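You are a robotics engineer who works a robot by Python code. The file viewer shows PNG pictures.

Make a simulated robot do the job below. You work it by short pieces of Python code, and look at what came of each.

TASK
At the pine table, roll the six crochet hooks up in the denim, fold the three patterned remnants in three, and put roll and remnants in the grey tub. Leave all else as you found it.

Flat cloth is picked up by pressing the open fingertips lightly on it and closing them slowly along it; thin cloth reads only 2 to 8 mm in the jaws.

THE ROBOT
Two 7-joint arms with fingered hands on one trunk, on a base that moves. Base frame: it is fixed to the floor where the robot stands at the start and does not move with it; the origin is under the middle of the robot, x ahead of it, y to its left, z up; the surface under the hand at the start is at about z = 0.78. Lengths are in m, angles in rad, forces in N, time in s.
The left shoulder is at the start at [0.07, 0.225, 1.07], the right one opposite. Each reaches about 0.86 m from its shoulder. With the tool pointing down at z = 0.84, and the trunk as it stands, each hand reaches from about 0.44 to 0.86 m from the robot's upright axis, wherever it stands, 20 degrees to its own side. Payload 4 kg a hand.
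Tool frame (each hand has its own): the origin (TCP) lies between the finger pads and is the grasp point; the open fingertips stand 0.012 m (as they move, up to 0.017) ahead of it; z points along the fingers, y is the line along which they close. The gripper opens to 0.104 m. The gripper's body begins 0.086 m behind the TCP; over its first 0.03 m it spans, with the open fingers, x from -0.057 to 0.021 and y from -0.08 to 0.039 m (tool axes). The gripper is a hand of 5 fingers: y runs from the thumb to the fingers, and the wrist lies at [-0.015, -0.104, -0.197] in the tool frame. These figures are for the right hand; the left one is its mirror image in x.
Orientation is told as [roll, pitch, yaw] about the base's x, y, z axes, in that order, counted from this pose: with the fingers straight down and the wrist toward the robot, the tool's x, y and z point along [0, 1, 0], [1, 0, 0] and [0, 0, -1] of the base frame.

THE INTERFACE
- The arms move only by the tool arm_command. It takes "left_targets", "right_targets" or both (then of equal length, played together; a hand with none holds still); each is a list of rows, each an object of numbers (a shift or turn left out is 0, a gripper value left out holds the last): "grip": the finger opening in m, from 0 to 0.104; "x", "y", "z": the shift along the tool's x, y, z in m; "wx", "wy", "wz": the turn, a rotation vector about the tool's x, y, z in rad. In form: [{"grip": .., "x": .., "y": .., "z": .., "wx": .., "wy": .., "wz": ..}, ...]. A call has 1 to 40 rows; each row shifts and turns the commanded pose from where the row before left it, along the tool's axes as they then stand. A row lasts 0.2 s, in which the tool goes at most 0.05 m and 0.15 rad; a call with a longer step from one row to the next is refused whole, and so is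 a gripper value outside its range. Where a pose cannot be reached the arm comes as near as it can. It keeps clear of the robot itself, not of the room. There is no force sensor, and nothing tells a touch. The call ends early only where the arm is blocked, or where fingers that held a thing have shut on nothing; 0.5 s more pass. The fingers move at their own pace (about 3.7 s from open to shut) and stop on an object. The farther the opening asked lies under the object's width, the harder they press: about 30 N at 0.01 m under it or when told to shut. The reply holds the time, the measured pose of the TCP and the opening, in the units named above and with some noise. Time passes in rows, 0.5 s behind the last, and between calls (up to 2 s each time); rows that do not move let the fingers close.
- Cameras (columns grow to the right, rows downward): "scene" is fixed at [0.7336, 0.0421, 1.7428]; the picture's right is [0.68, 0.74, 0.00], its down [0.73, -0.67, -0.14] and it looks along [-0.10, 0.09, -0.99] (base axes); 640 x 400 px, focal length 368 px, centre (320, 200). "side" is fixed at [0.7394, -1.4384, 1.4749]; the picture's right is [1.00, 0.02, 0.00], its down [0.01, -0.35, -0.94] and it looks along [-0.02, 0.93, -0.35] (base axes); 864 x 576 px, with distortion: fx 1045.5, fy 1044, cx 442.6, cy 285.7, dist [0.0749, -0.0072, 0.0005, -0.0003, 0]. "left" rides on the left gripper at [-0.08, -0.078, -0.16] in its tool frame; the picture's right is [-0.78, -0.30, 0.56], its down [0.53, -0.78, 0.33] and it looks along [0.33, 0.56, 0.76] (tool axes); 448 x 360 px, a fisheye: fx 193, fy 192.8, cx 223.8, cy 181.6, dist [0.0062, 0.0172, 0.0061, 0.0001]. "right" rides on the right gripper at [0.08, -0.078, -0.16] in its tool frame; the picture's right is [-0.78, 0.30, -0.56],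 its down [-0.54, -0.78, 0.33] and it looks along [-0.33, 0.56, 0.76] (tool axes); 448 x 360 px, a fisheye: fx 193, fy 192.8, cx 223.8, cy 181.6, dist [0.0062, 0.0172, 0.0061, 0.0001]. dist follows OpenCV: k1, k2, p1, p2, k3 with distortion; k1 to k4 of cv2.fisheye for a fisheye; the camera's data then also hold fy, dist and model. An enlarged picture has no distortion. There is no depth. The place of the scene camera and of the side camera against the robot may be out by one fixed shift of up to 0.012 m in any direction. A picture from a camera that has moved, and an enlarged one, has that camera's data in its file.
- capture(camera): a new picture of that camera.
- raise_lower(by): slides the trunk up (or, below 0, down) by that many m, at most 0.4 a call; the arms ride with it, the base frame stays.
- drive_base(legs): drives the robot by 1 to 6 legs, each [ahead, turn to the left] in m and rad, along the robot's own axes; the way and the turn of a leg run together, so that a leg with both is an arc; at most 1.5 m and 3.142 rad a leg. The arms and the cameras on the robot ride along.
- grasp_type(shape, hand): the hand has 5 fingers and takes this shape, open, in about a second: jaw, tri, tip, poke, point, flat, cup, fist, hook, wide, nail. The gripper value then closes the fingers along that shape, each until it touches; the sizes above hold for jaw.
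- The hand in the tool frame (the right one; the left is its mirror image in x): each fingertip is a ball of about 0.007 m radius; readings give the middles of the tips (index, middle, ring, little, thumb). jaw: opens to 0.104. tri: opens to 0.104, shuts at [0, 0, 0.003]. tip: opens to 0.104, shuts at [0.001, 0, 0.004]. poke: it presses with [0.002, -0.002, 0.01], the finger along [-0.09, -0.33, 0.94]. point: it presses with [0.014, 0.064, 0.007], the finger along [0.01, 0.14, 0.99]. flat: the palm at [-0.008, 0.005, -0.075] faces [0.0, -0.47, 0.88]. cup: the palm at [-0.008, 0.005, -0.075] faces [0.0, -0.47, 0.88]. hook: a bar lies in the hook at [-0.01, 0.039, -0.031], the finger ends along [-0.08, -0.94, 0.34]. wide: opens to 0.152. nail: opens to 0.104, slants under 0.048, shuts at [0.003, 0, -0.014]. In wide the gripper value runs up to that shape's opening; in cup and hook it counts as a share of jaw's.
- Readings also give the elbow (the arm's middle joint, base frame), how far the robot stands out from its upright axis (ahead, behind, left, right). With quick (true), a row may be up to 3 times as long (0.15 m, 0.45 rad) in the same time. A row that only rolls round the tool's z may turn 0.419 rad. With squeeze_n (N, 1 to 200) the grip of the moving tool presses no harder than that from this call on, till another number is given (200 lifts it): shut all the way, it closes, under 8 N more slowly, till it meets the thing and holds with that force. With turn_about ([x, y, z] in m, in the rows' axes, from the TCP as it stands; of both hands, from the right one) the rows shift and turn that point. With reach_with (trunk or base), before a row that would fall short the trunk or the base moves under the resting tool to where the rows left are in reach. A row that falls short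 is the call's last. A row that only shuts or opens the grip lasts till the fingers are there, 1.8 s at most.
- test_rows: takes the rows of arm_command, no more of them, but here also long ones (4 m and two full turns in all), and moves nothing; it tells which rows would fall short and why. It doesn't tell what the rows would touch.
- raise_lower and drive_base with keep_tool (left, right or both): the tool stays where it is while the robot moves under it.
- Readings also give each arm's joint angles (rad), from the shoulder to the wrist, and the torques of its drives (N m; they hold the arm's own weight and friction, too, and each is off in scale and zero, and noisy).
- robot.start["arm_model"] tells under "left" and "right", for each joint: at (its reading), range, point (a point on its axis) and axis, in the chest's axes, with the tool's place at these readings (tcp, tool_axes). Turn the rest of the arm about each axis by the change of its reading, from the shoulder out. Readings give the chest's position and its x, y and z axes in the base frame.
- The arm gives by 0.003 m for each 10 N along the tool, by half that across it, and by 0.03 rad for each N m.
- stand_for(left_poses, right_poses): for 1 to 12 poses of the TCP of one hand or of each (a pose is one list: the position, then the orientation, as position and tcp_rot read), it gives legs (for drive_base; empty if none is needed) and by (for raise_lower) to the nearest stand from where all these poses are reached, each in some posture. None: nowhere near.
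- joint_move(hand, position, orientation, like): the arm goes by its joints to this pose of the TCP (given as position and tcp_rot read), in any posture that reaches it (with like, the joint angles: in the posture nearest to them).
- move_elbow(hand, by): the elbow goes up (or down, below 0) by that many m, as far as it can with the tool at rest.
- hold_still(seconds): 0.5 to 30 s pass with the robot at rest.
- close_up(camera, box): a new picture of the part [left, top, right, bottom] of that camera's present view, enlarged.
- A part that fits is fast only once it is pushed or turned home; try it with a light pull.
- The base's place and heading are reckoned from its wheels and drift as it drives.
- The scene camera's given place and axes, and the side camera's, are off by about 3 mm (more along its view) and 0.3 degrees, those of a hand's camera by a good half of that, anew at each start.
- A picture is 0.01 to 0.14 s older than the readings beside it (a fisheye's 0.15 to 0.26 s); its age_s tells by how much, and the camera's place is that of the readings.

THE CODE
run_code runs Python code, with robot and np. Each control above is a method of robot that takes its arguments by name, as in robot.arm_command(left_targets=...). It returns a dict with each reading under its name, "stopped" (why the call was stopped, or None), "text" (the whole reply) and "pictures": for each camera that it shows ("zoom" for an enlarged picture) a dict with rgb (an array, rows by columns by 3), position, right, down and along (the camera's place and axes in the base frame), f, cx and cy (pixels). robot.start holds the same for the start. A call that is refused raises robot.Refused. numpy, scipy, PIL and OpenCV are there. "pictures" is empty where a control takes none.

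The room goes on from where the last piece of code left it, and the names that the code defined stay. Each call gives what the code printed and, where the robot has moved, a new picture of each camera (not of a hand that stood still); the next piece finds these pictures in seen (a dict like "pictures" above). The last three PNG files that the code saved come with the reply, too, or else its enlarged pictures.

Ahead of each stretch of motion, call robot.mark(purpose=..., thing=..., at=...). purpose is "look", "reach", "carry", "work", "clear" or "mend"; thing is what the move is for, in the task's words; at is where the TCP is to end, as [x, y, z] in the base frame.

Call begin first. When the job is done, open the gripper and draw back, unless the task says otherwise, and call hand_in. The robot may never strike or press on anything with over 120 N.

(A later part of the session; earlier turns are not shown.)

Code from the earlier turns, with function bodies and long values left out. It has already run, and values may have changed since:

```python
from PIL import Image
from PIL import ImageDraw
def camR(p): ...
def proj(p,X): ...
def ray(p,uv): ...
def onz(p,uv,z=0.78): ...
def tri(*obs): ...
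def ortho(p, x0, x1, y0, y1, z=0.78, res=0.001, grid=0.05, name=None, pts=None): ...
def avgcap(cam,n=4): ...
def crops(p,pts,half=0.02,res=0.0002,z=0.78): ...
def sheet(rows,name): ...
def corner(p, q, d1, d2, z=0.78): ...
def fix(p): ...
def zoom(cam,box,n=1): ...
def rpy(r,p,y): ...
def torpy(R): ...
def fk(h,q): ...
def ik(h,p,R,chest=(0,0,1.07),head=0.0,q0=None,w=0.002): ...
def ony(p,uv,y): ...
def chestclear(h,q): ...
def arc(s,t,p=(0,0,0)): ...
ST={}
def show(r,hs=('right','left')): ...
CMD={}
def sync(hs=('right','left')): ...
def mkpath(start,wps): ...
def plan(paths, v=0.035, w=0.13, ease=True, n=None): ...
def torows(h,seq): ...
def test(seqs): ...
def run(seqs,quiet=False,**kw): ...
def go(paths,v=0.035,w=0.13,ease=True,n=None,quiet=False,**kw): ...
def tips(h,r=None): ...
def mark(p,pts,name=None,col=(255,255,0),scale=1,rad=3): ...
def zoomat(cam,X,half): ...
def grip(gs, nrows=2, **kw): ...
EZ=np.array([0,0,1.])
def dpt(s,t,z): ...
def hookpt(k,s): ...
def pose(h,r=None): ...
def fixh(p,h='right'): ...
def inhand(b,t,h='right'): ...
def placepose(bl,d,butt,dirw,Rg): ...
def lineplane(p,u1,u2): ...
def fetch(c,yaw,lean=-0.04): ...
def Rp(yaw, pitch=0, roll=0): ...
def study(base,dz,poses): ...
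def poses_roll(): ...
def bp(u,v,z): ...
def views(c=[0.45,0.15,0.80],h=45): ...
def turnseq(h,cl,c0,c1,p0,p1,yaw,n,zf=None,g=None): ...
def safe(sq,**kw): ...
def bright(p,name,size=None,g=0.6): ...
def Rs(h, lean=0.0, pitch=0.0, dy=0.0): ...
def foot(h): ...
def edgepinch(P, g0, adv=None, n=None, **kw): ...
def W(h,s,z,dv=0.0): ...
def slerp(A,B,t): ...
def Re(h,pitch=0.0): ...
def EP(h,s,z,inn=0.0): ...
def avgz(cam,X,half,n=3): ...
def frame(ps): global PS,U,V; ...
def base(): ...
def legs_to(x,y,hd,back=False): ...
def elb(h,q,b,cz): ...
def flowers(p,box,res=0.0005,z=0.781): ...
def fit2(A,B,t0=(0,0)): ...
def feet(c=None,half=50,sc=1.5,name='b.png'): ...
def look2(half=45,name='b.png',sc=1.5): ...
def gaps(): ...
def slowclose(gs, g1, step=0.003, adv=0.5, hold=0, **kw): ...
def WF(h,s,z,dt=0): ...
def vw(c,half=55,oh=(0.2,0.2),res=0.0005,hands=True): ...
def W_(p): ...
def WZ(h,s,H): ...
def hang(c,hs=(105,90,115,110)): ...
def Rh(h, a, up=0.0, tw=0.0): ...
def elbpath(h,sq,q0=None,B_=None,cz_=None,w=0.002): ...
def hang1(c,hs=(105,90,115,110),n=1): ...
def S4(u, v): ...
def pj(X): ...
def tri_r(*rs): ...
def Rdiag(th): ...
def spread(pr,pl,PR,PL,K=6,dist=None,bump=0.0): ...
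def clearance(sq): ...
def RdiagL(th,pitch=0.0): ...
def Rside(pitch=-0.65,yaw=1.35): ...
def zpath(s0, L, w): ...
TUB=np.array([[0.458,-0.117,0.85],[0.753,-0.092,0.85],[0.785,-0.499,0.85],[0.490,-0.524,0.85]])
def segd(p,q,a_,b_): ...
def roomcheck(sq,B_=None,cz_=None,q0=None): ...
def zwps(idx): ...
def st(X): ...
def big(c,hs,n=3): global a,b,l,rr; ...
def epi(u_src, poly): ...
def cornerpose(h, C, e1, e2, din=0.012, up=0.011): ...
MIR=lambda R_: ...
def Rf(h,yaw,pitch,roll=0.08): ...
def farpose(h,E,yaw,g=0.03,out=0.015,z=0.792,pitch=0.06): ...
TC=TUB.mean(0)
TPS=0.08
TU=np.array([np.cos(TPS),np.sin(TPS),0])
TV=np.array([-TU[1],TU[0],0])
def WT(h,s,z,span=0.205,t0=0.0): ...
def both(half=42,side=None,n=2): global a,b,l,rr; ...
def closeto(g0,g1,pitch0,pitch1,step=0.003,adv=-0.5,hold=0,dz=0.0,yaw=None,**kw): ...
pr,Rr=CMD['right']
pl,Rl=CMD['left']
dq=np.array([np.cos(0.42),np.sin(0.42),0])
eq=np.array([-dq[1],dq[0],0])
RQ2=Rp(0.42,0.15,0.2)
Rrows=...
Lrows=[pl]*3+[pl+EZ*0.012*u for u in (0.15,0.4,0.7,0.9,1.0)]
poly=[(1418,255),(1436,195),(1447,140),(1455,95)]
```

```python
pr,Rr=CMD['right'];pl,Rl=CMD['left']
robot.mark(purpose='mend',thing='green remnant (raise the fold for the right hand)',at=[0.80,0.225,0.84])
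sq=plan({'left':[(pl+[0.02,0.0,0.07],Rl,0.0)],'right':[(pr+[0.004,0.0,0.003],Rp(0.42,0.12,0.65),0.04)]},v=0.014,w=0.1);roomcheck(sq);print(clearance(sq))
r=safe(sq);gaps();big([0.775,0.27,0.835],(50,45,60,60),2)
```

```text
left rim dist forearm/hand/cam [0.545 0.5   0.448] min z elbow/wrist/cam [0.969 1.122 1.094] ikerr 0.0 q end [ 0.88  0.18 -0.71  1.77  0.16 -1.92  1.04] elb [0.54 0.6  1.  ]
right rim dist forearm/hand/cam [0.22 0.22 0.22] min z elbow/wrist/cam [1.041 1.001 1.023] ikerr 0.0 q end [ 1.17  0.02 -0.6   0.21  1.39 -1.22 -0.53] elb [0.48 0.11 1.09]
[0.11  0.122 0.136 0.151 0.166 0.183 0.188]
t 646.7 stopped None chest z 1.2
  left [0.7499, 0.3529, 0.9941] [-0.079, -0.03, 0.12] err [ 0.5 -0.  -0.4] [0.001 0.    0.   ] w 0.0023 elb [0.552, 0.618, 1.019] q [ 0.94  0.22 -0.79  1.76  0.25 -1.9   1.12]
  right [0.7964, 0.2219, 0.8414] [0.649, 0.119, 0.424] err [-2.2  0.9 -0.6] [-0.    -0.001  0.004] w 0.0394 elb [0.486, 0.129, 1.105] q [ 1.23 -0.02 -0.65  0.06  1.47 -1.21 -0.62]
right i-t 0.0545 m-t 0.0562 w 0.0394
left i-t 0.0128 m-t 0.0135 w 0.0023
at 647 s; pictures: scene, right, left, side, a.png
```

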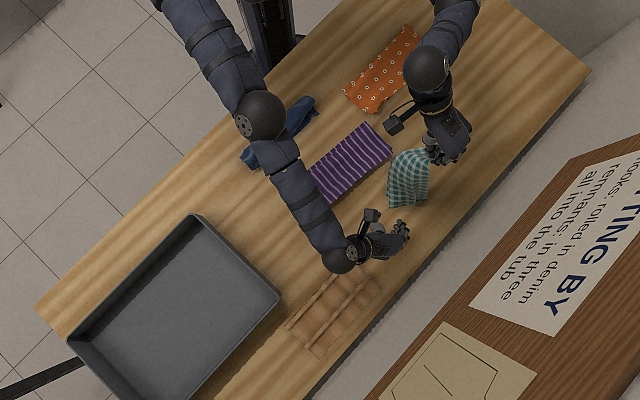

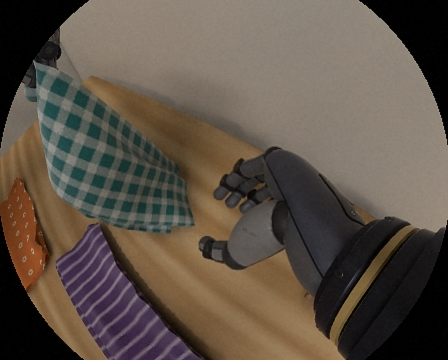

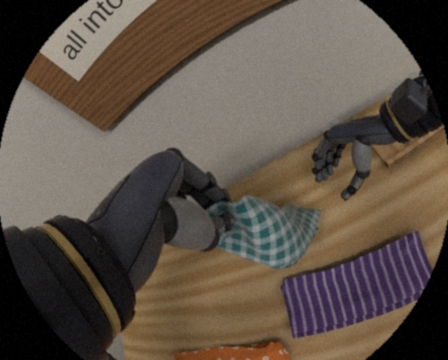

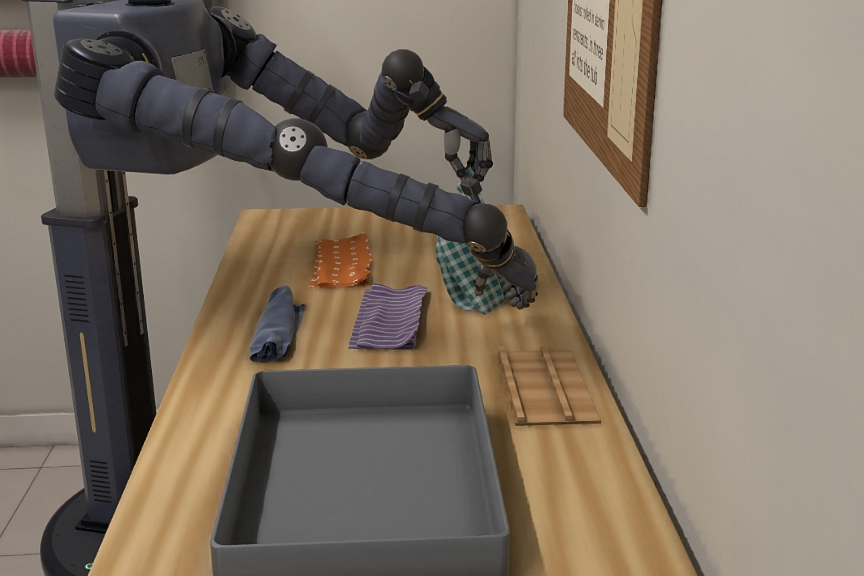

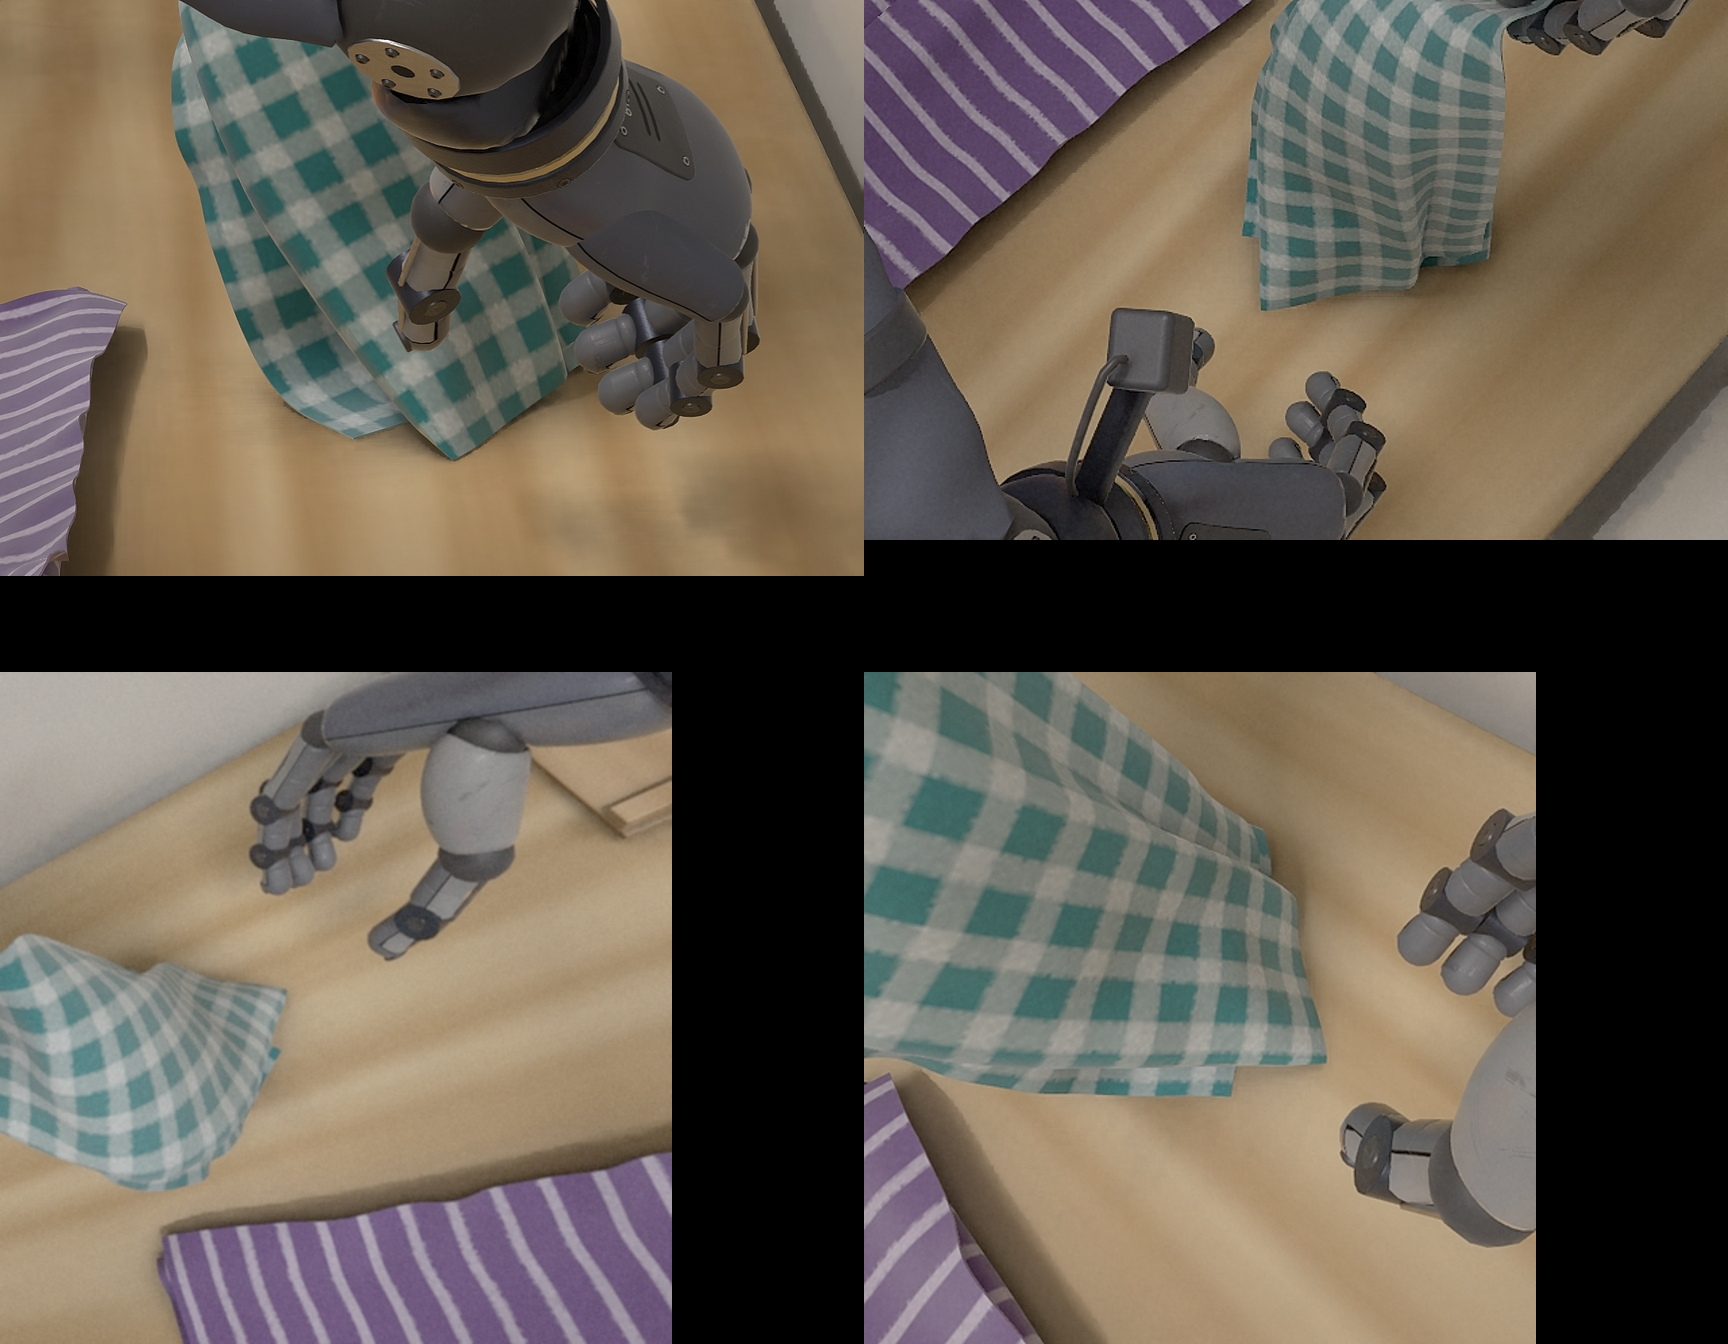

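```python
def WTs(s,t,z): return np.array([TC[0],TC[1],z])+TU*s+TV*t
LP=[('hi',WTs(-0.07,-0.11,1.13),Rf('left',TPS,0.0)),('td',WTs(-0.07,-0.11,1.03),Rf('left',TPS,0.0)),('mid',WTs(-0.035,0.0,0.92),Rf('left',TPS,0.1)),('end',WTs(-0.01,0.085,0.805),Rf('left',TPS,0.45))]
for B_,dz in [((0.16,0.03,-0.9),0.2),((0.16,0.03,-0.6),0.2),((0.16,-0.08,-0.7),0.2),((0.16,-0.08,-0.7),0.28),((0.12,-0.25,-0.4),0.2)]:
    print(B_,dz);q=np.array(ST['r']['left_joint angles'])
    for q0 in (q,np.array([1.67,0.37,-1.8,2.1,0.8,-1.6,1.9])):
        for nm,p,R_ in LP:
            q0,e,er=ik('left',p,R_,chest=(B_[0],B_[1],1.07+dz),head=B_[2],q0=q0);print('   ',nm,q0.round(2),round(e,3),round(er,2),'elb',elb('left',q0,B_,1.07+dz).round(2))
```

```text
(0.16, 0.03, -0.9) 0.2
    hi [ 1.65  0.13 -1.51  1.35  1.03 -1.96  2.09] 0.0 0.0 elb [ 0.6  -0.13  1.3 ]
    td [ 1.49  0.13 -1.6   1.36  0.94 -1.84  2.18] 0.0 0.0 elb [ 0.6  -0.13  1.24]
    mid [ 1.31  0.47 -1.69  1.74  0.84 -1.7   2.33] 0.0 0.0 elb [ 0.66 -0.03  1.19]
    end [ 1.09  0.77 -1.7   1.72  0.91 -1.23  2.16] 0.0 0.0 elb [0.69 0.08 1.15]
    hi [ 1.7   0.13 -1.59  1.35  1.11 -1.91  2.12] 0.0 0.0 elb [ 0.6  -0.13  1.31]
    td [ 1.55  0.12 -1.68  1.36  1.01 -1.79  2.21] 0.0 0.0 elb [ 0.6  -0.13  1.26]
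    mid [ 1.38  0.46 -1.78  1.74  0.9  -1.65  2.38] 0.0 0.0 elb [ 0.67 -0.04  1.21]
    end [ 1.16  0.76 -1.8   1.72  0.95 -1.18  2.2 ] 0.0 0.0 elb [0.69 0.07 1.17]
(0.16, 0.03, -0.6) 0.2
    hi [ 1.54 -0.35 -1.29  0.93  0.7  -1.89  1.78] 0.0 0.0 elb [ 0.52 -0.1   1.26]
    td [ 1.36 -0.34 -1.41  0.94  0.63 -1.78  1.86] 0.0 0.0 elb [ 0.52 -0.1   1.21]
    mid [ 1.13  0.07 -1.47  1.43  0.6  -1.74  2.  ] 0.0 0.0 elb [0.59 0.01 1.13]
    end [ 0.92  0.35 -1.4   1.44  0.77 -1.4   1.83] 0.0 0.0 elb [0.61 0.11 1.08]
    hi [ 1.7  -0.33 -1.56  0.93  1.05 -1.77  1.89] 0.0 0.0 elb [ 0.52 -0.1   1.31]
    td [ 1.53 -0.33 -1.68  0.94  0.97 -1.65  1.98] 0.0 0.0 elb [ 0.53 -0.1   1.26]
    mid [ 1.37  0.06 -1.77  1.43  0.89 -1.57  2.18] 0.0 0.0 elb [ 0.61 -0.01  1.2 ]
    end [ 1.17  0.35 -1.76  1.44  0.99 -1.22  1.99] 0.0 0.0 elb [0.64 0.09 1.14]
(0.16, -0.08, -0.7) 0.2
    hi [ 1.7   0.14 -1.55  1.66  1.15 -1.96  2.21] 0.0 0.0 elb [ 0.63 -0.14  1.31]
    td [ 1.55  0.14 -1.68  1.67  1.01 -1.84  2.29] 0.0 0.0 elb [ 0.63 -0.15  1.26]
    mid [ 1.38  0.48 -1.83  1.96  0.83 -1.66  2.39] 0.0 0.0 elb [ 0.67 -0.04  1.21]
    end [ 1.19  0.78 -1.89  1.86  0.87 -1.15  2.15] 0.0 0.0 elb [0.67 0.07 1.17]
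    hi [ 1.72  0.14 -1.57  1.66  1.17 -1.94  2.22] 0.0 0.0 elb [ 0.63 -0.14  1.32]
    td [ 1.57  0.14 -1.7   1.67  1.03 -1.82  2.3 ] 0.0 0.0 elb [ 0.63 -0.15  1.27]
    mid [ 1.4   0.47 -1.85  1.96  0.85 -1.64  2.4 ] 0.0 0.0 elb [ 0.67 -0.04  1.21]
    end [ 1.21  0.78 -1.92  1.86  0.88 -1.13  2.16] 0.0 0.0 elb [0.67 0.07 1.18]
(0.16, -0.08, -0.7) 0.28
    hi [ 1.47  0.14 -1.54  1.67  0.92 -1.96  2.21] 0.0 0.0 elb [ 0.63 -0.14  1.32]
    td [ 1.33  0.13 -1.67  1.6   0.78 -1.81  2.27] 0.0 0.0 elb [ 0.62 -0.14  1.27]
    mid [ 1.16  0.45 -1.81  1.81  0.63 -1.59  2.35] 0.0 0.0 elb [ 0.65 -0.03  1.22]
    end [ 0.98  0.7  -1.82  1.64  0.76 -1.04  2.11] 0.0 0.0 elb [0.65 0.06 1.2 ]
    hi [ 1.58  0.14 -1.66  1.67  1.04 -1.86  2.28] 0.0 0.0 elb [ 0.63 -0.14  1.35]
    td [ 1.43  0.12 -1.79  1.6   0.9  -1.73  2.34] 0.0 0.0 elb [ 0.62 -0.15  1.3 ]
    mid [ 1.27  0.42 -1.94  1.81  0.71 -1.52  2.44] 0.0 0.0 elb [ 0.66 -0.05  1.25]
    end [ 1.09  0.67 -1.98  1.64  0.8  -0.98  2.19] 0.0 0.0 elb [0.66 0.04 1.22]
(0.12, -0.25, -0.4) 0.2
    hi [ 1.63  0.29 -1.45  1.99  1.08 -1.96  2.07] 0.0 0.0 elb [ 0.6  -0.13  1.29]
    td [ 1.48  0.29 -1.63  2.    0.88 -1.84  2.15] 0.0 0.0 elb [ 0.6  -0.13  1.24]
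    mid [ 1.32  0.67 -1.8   2.13  0.67 -1.55  2.1 ] 0.0 0.0 elb [0.59 0.   1.2 ]
    end [ 1.16  0.89 -1.84  1.83  0.9  -1.04  1.72] 0.0 0.0 elb [0.55 0.08 1.18]
    hi [ 1.76  0.29 -1.57  1.99  1.17 -1.84  2.13] 0.0 0.0 elb [ 0.59 -0.12  1.33]
    td [ 1.6   0.28 -1.74  2.    0.97 -1.74  2.22] 0.0 0.0 elb [ 0.6  -0.13  1.28]
    mid [ 1.45  0.64 -1.94  2.13  0.72 -1.47  2.18] 0.0 0.0 elb [ 0.59 -0.01  1.23]
    end [ 1.29  0.86 -2.01  1.83  0.93 -0.97  1.79] 0.0 0.0 elb [0.57 0.06 1.2 ]
at 647 s; pictures: none, as the robot has not moved
```

```python
def rel(f,lat,z,B_=None):
    B_=base() if B_ is None else B_;c,s_=np.cos(B_[2]),np.sin(B_[2]);return np.array([B_[0]+c*f-s_*lat,B_[1]+s_*f+c*lat,z])
pr,Rr=CMD['right'];pl,Rl=CMD['left'];B_=base()
PRt=rel(0.44,-0.33,1.0);RRt=Rp(B_[2]+0.15,-0.1,0.08);PLt=np.array([0.745,0.325,1.13])
robot.mark(purpose='carry',thing='folded green remnant',at=PLt.tolist())
sq=plan({'left':[(pl+[0.005,-0.01,0.055],Rl,0.0),(PLt,Rf('left',0.2,0.0),0.0)],'right':[(pr+[-0.05,-0.05,0.07],slerp(Rr,RRt,0.35),0.04),(PRt,RRt,0.04)]},v=0.025,w=0.1)
print(len(sq['left']));roomcheck(sq);print(clearance(sq).min())
r=safe(sq);gaps();r=robot.hold_still(seconds=1);ST['r']=r
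big([0.745,0.31,1.0],(100,60,90,70),1)
```

```text
18
left rim dist forearm/hand/cam [0.582 0.527 0.488] min z elbow/wrist/cam [1.022 1.194 1.165] ikerr 0.0 q end [ 1.52  0.27 -1.11  1.6   0.82 -1.96  1.47] elb [0.61 0.61 1.19]
right rim dist forearm/hand/cam [0.227 0.227 0.227] min z elbow/wrist/cam [1.108 1.014 1.036] ikerr 0.164 q end [ 1.47  0.57 -0.93  0.08  1.59 -1.85 -0.75] elb [ 0.42 -0.05  1.18]
0.158
t 651.6 stopped None chest z 1.1953
  left [0.7455, 0.3244, 1.1293] [-0.075, -0.004, 0.204] err [ 0.5 -0.6 -0.7] [ 0.006 -0.003  0.004] w 0.0023 elb [0.606, 0.614, 1.195] q [ 1.54  0.26 -1.13  1.58  0.83 -1.95  1.47]
  right [0.5118, -0.0082, 0.9982] [0.086, -0.098, -0.075] err [ 0.3 -1.3 -1.8] [0.006 0.002 0.005] w 0.0394 elb [0.104, -0.132, 1.263] q [ 0.22  1.79 -0.39  2.29  1.18 -0.65  0.78]
right i-t 0.0545 m-t 0.0562 w 0.0394
left i-t 0.0128 m-t 0.0135 w 0.0023
at 653 s; pictures: scene, right, left, side, a.png
```

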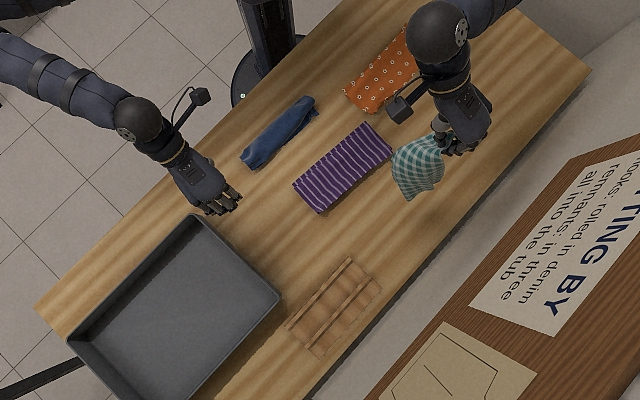

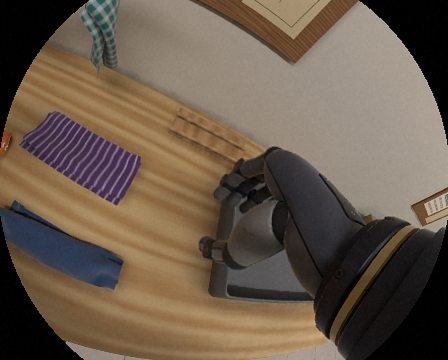

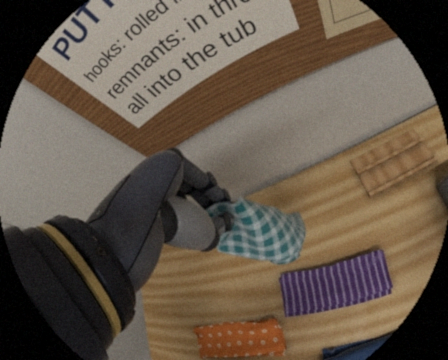

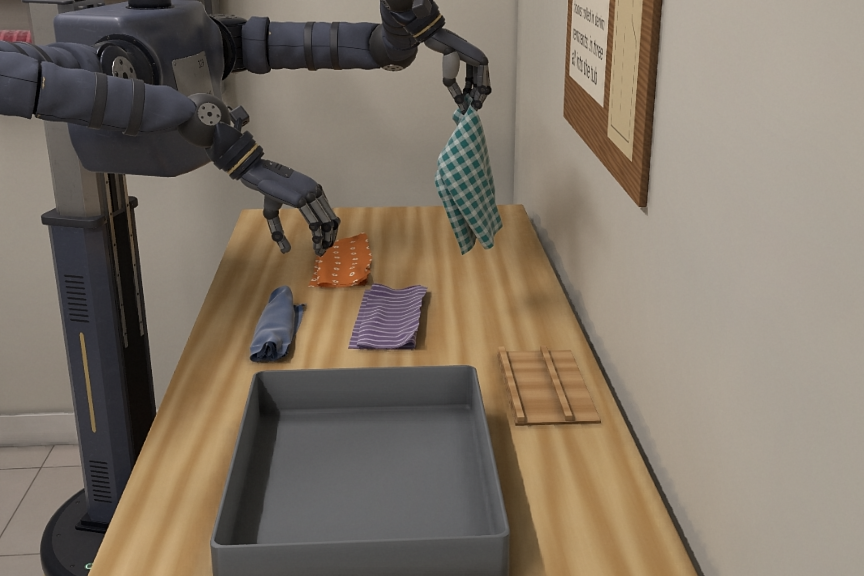

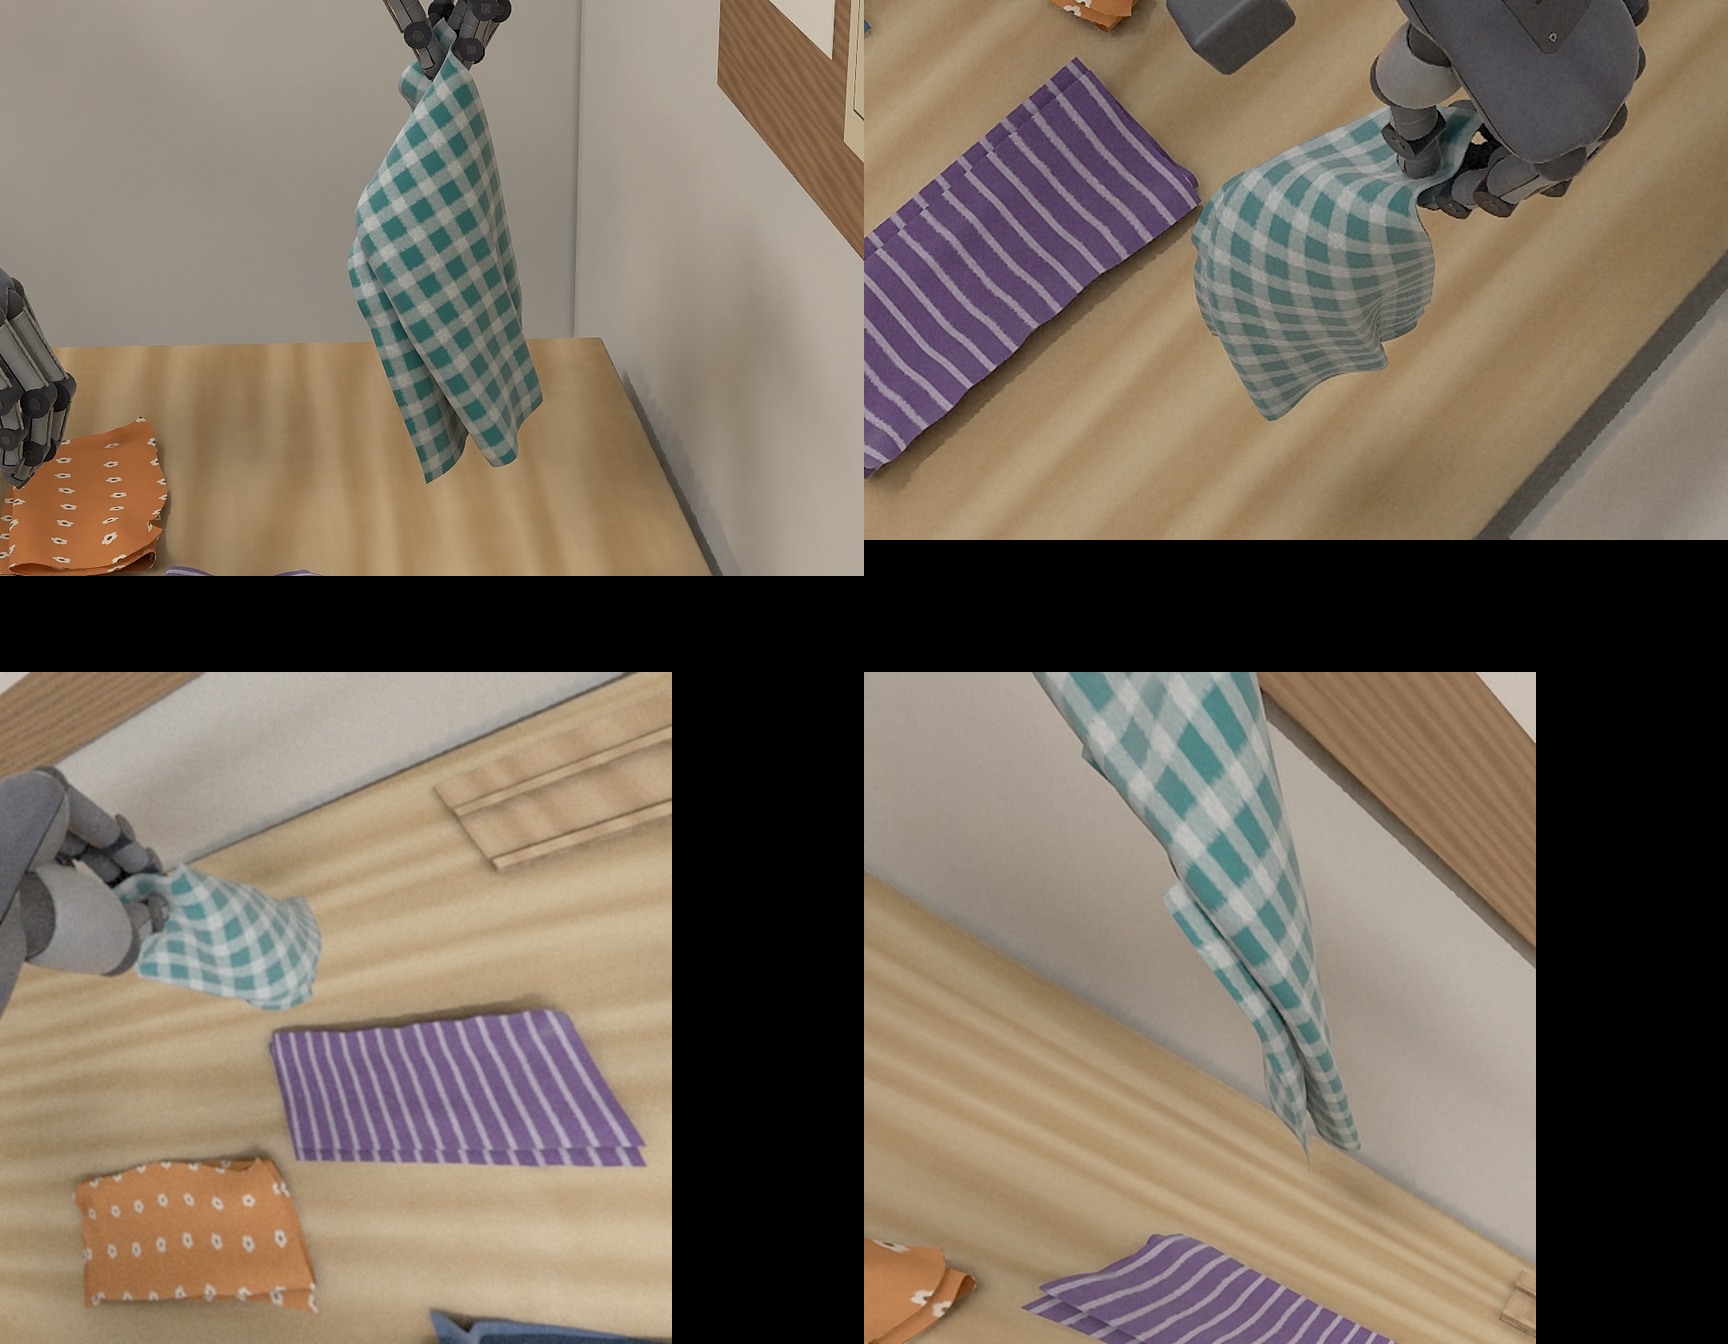

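```python
print(tri(S4(428,484),S4(1310,1165)),tri(S4(510,462),S4(1360,1148),S4(1270,420)),tri(S4(520,302),S4(1418,328)))
legs=legs_to(0.155,0.0,-0.85);print(legs)
robot.mark(purpose='carry',thing='folded green remnant',at=[0.56,-0.42,1.13])
r=robot.drive_base(legs=legs);show(r);sync();gaps()
```

```text
(array([0.7425, 0.2908, 0.8838]), [0.004, 0.004]) (array([0.7896, 0.2746, 0.9003]), [0.0004, 0.0004, 0.0002]) (array([0.7977, 0.3342, 0.9822]), [0.0022, 0.0022])
[[0.0, -1.3487942820575578], [0.41441014707654056, 0.0], [0.0, 0.727794282057558]]
t 660.9 stopped None base [0.146, 0.0024, -0.876] chest [0.147, 0.0017, 1.1953]
  right [0.1701, -0.5525, 0.9987] [0.086, -0.098, -0.728] w 0.0394 q [0.223, 1.794, -0.393, 2.288, 1.187, -0.646, 0.778] elb [-0.228, -0.404, 1.263]
  left [0.5584, -0.4292, 1.129] [-0.075, 0.0, -0.45] w 0.0009 q [1.539, 0.26, -1.126, 1.578, 0.833, -1.951, 1.468] elb [0.624, -0.115, 1.194]
right i-t 0.0545 m-t 0.0562 w 0.0394
left i-t 0.0135 m-t 0.0135 w 0.0009
at 661 s; pictures: scene, right, left, side
```

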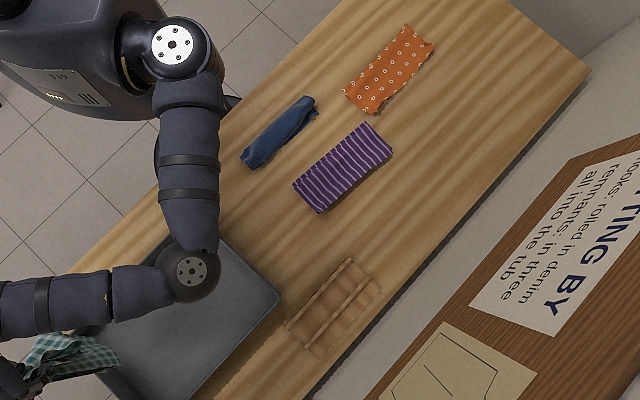

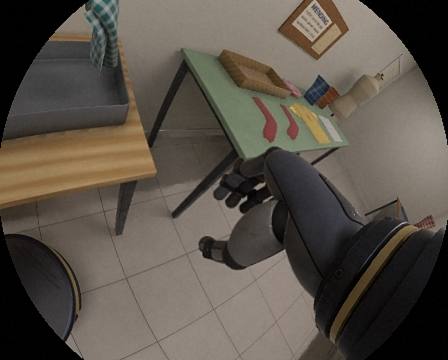

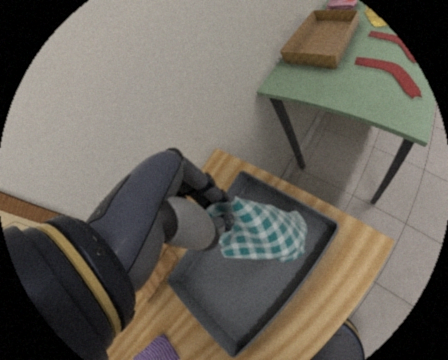

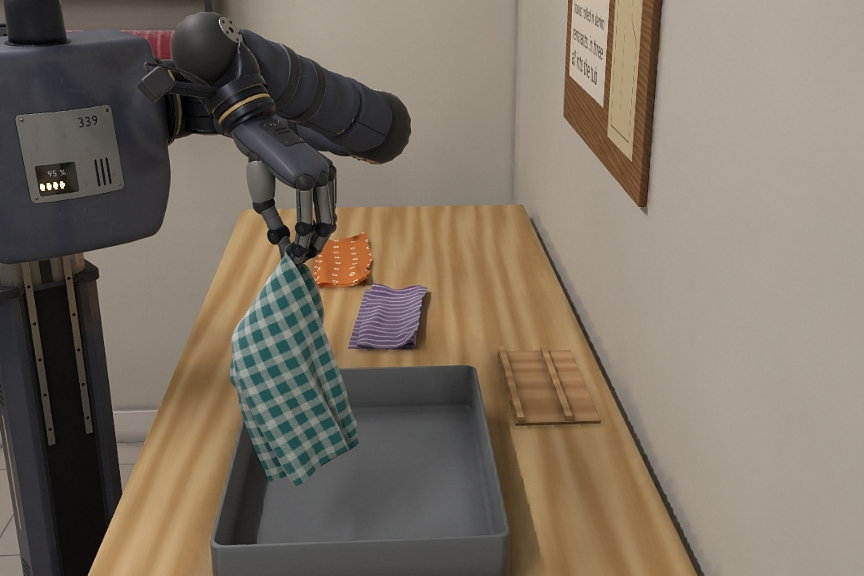

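```python
def overlay(pts,hs=(150,130,120,150),c=None,n=2,rad=4):
    big(TC-[0,0,0.03] if c is None else c,hs,n)
    I=Image.open('a.png');D=ImageDraw.Draw(I)
    for X in pts:
        for j,(u,v) in enumerate(pj(X)):
            box=[(0,0,864,576),(864,0,1728,540),(0,672,672,1344),(864,672,1536,1344)][j]
            if box[0]<=u<box[2] and box[1]<=v<box[3]: D.ellipse([u-rad,v-rad,u+rad,v+rad],outline=(255,255,0))
    I.save('a.png')
overlay(list(TUB)+list(tips('left'))+[tips('left')[4]],hs=(190,130,110,150),c=np.array([0.6,-0.33,0.92]))
```

```text
at 664 s; pictures: a.png
```

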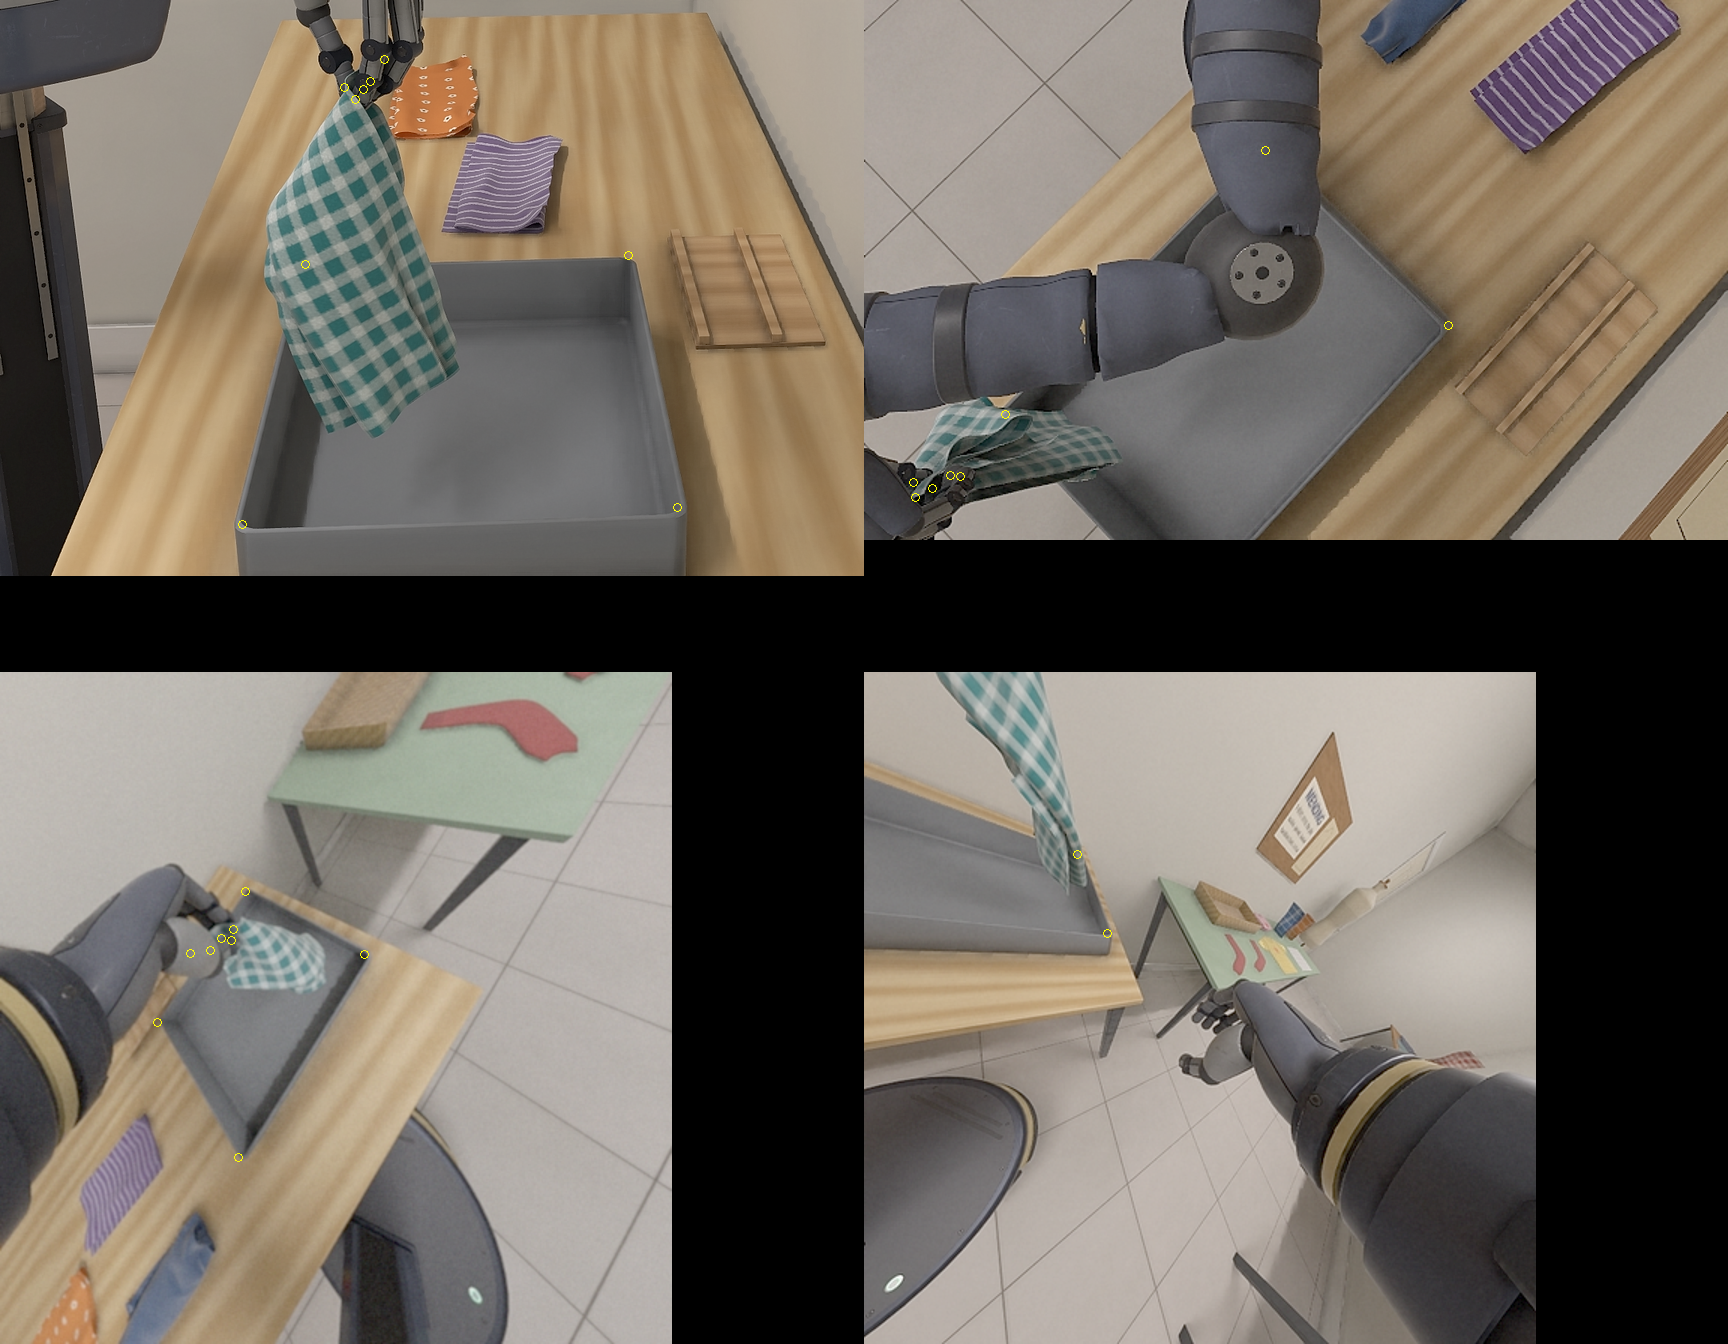

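```python
def layp(H,D,s0_=-0.068,t0_=-0.105,zf=0.785): return WTs(s0_+0.296*D,t0_+0.955*D,zf+H)
GL=[(0.262,0.0,-0.85,0.0),(0.218,0.05,-0.72,0.0),(0.155,0.118,-0.42,0.03),(0.08,0.185,-0.1,0.2),(0.022,0.225,0.08,0.45)]
wp=[(layp(H,D),Rf('left',y_,p_,0.0),0.0) for H,D,y_,p_ in GL]
sq=plan({'left':wp},v=0.018,w=0.1);print(len(sq['left']),test(sq));roomcheck(sq)
robot.mark(purpose='carry',thing='folded green remnant (lay it in the grey tub)',at=wp[-1][0].tolist())
sq=plan({'left':wp[:3]},v=0.016,w=0.08);r=safe(sq);gaps()
big(WTs(-0.05,-0.08,0.84),(95,60,80,70),2)
```

```text
24 every row is in reach
left fingertips at the last pose, as now bent (base frame): [[0.62, -0.2, 0.797], [0.616, -0.186, 0.801], [0.611, -0.172, 0.805], [0.617, -0.156, 0.816], [0.611, -0.197, 0.807]]
left rim dist forearm/hand/cam [0.184 0.097 0.196] min z elbow/wrist/cam [1.047 1.03  0.985] ikerr 0.0 q end [ 0.81  0.88 -1.14  1.92  0.89 -1.61  1.89] elb [0.66 0.12 1.05]
t 667.7 stopped None chest z 1.1954
  left [0.5877, -0.3032, 0.9398] [0.0, 0.028, -0.421] err [-0.2 -0.2 -0.2] [-0.001 -0.002 -0.001] w 0.0009 elb [0.671, 0.01, 1.099] q [ 1.2   0.65 -1.32  2.03  0.69 -1.82  1.66]
right i-t 0.0545 m-t 0.0562 w 0.0394
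left i-t 0.0135 m-t 0.0135 w 0.0009
at 668 s; pictures: scene, left, side, a.png
```

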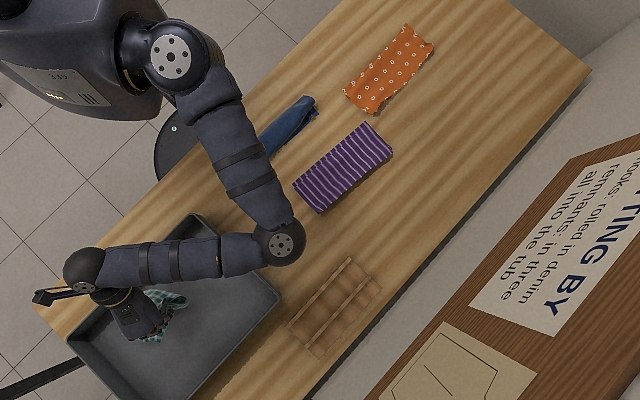

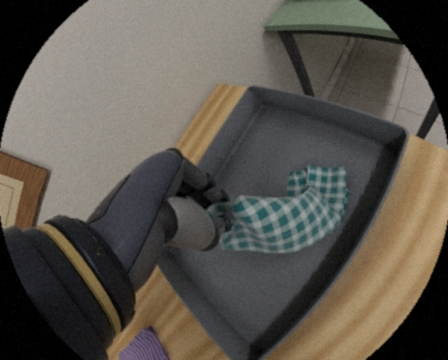

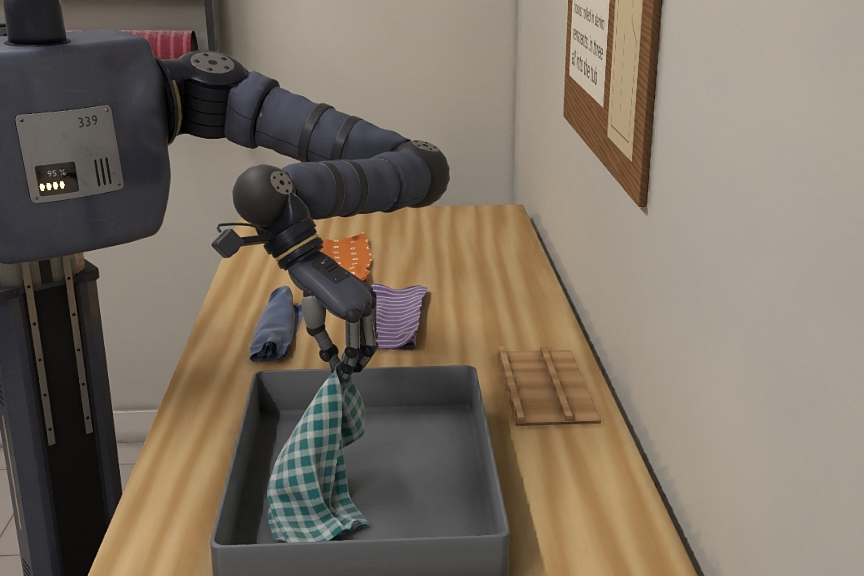

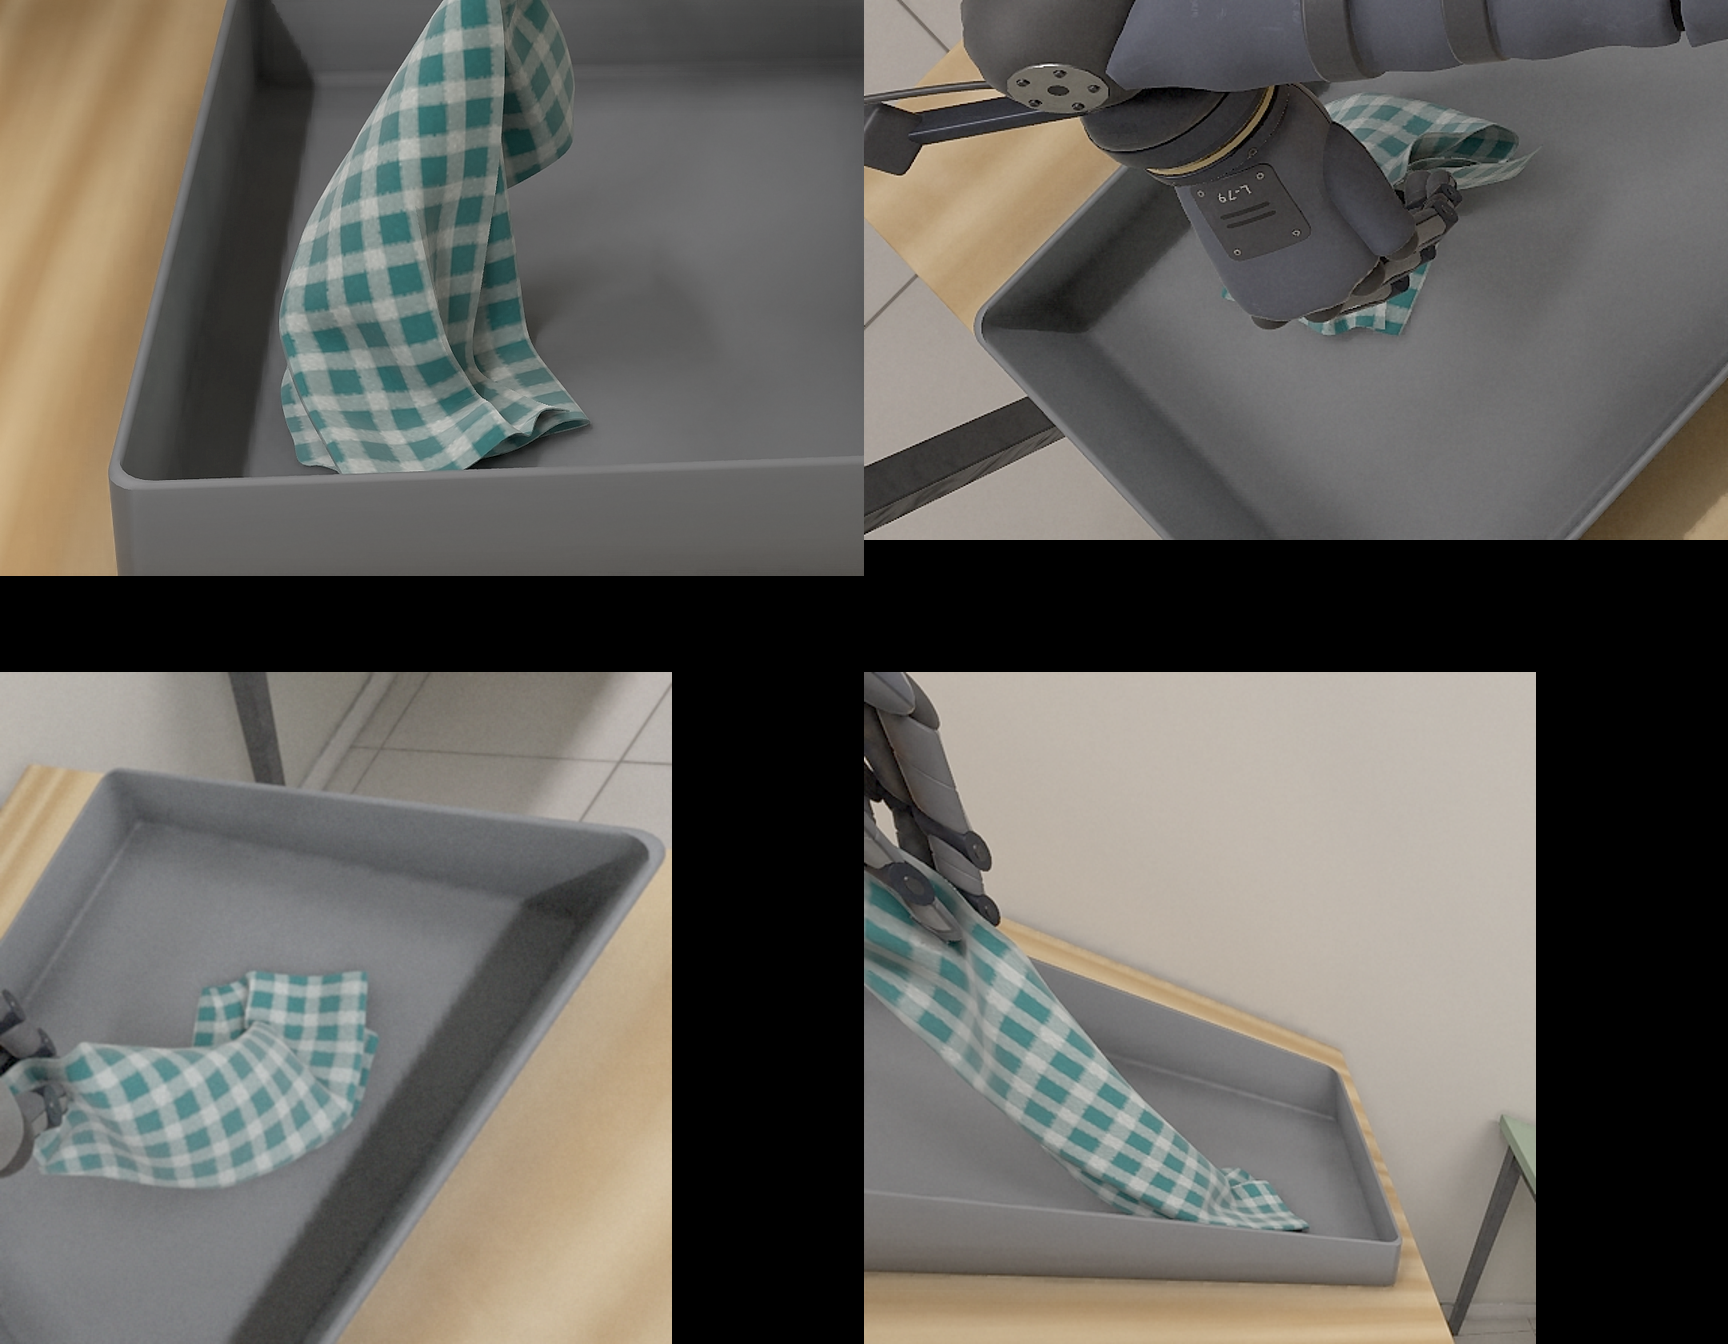

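```python
def tst(X): return np.array([(X-TC)@TU,(X-TC)@TV,X[2]]).round(3)
print('corner',tst(tri(S4(570,148),S4(1520,148))[0]),'far end',tst(tri(S4(591,425),S4(1400,334),S4(200,988))[0]),'near end',tst(tri(S4(367,972),S4(1308,1226))[0]),tst(CMD['left'][0]))
wp=[(WTs(-0.04,0.05,0.925),Rf('left',0.0,0.25,0.0),0.0),(WTs(-0.045,0.085,0.897),Rf('left',0.35,0.45,0.0),0.0)]
sq=plan({'left':wp},v=0.014,w=0.09);roomcheck(sq);r=safe(sq);gaps()
big(WTs(-0.05,0.0,0.83),(95,60,80,70),2)
```

```text
corner [-0.006  0.04   0.835] far end [ 0.005 -0.092  0.786] near end [-0.085 -0.139  0.799] [-0.033  0.008  0.94 ]
left rim dist forearm/hand/cam [0.244 0.175 0.254] min z elbow/wrist/cam [1.065 1.12  1.075] ikerr 0.0 q end [ 0.98  0.78 -1.1   2.03  1.06 -1.91  2.31] elb [0.67 0.07 1.06]
t 670.5 stopped None chest z 1.1948
  left [0.5702, -0.2267, 0.8966] [0.0, 0.447, 0.351] err [ 0.3  0.2 -0.4] [ 0.001 -0.003  0.001] w 0.0006 elb [0.685, 0.067, 1.111] q [ 1.19  0.83 -1.37  2.04  1.18 -1.76  2.39]
right i-t 0.0545 m-t 0.0562 w 0.0394
left i-t 0.0135 m-t 0.0132 w 0.0006
at 671 s; pictures: scene, left, side, a.png
```

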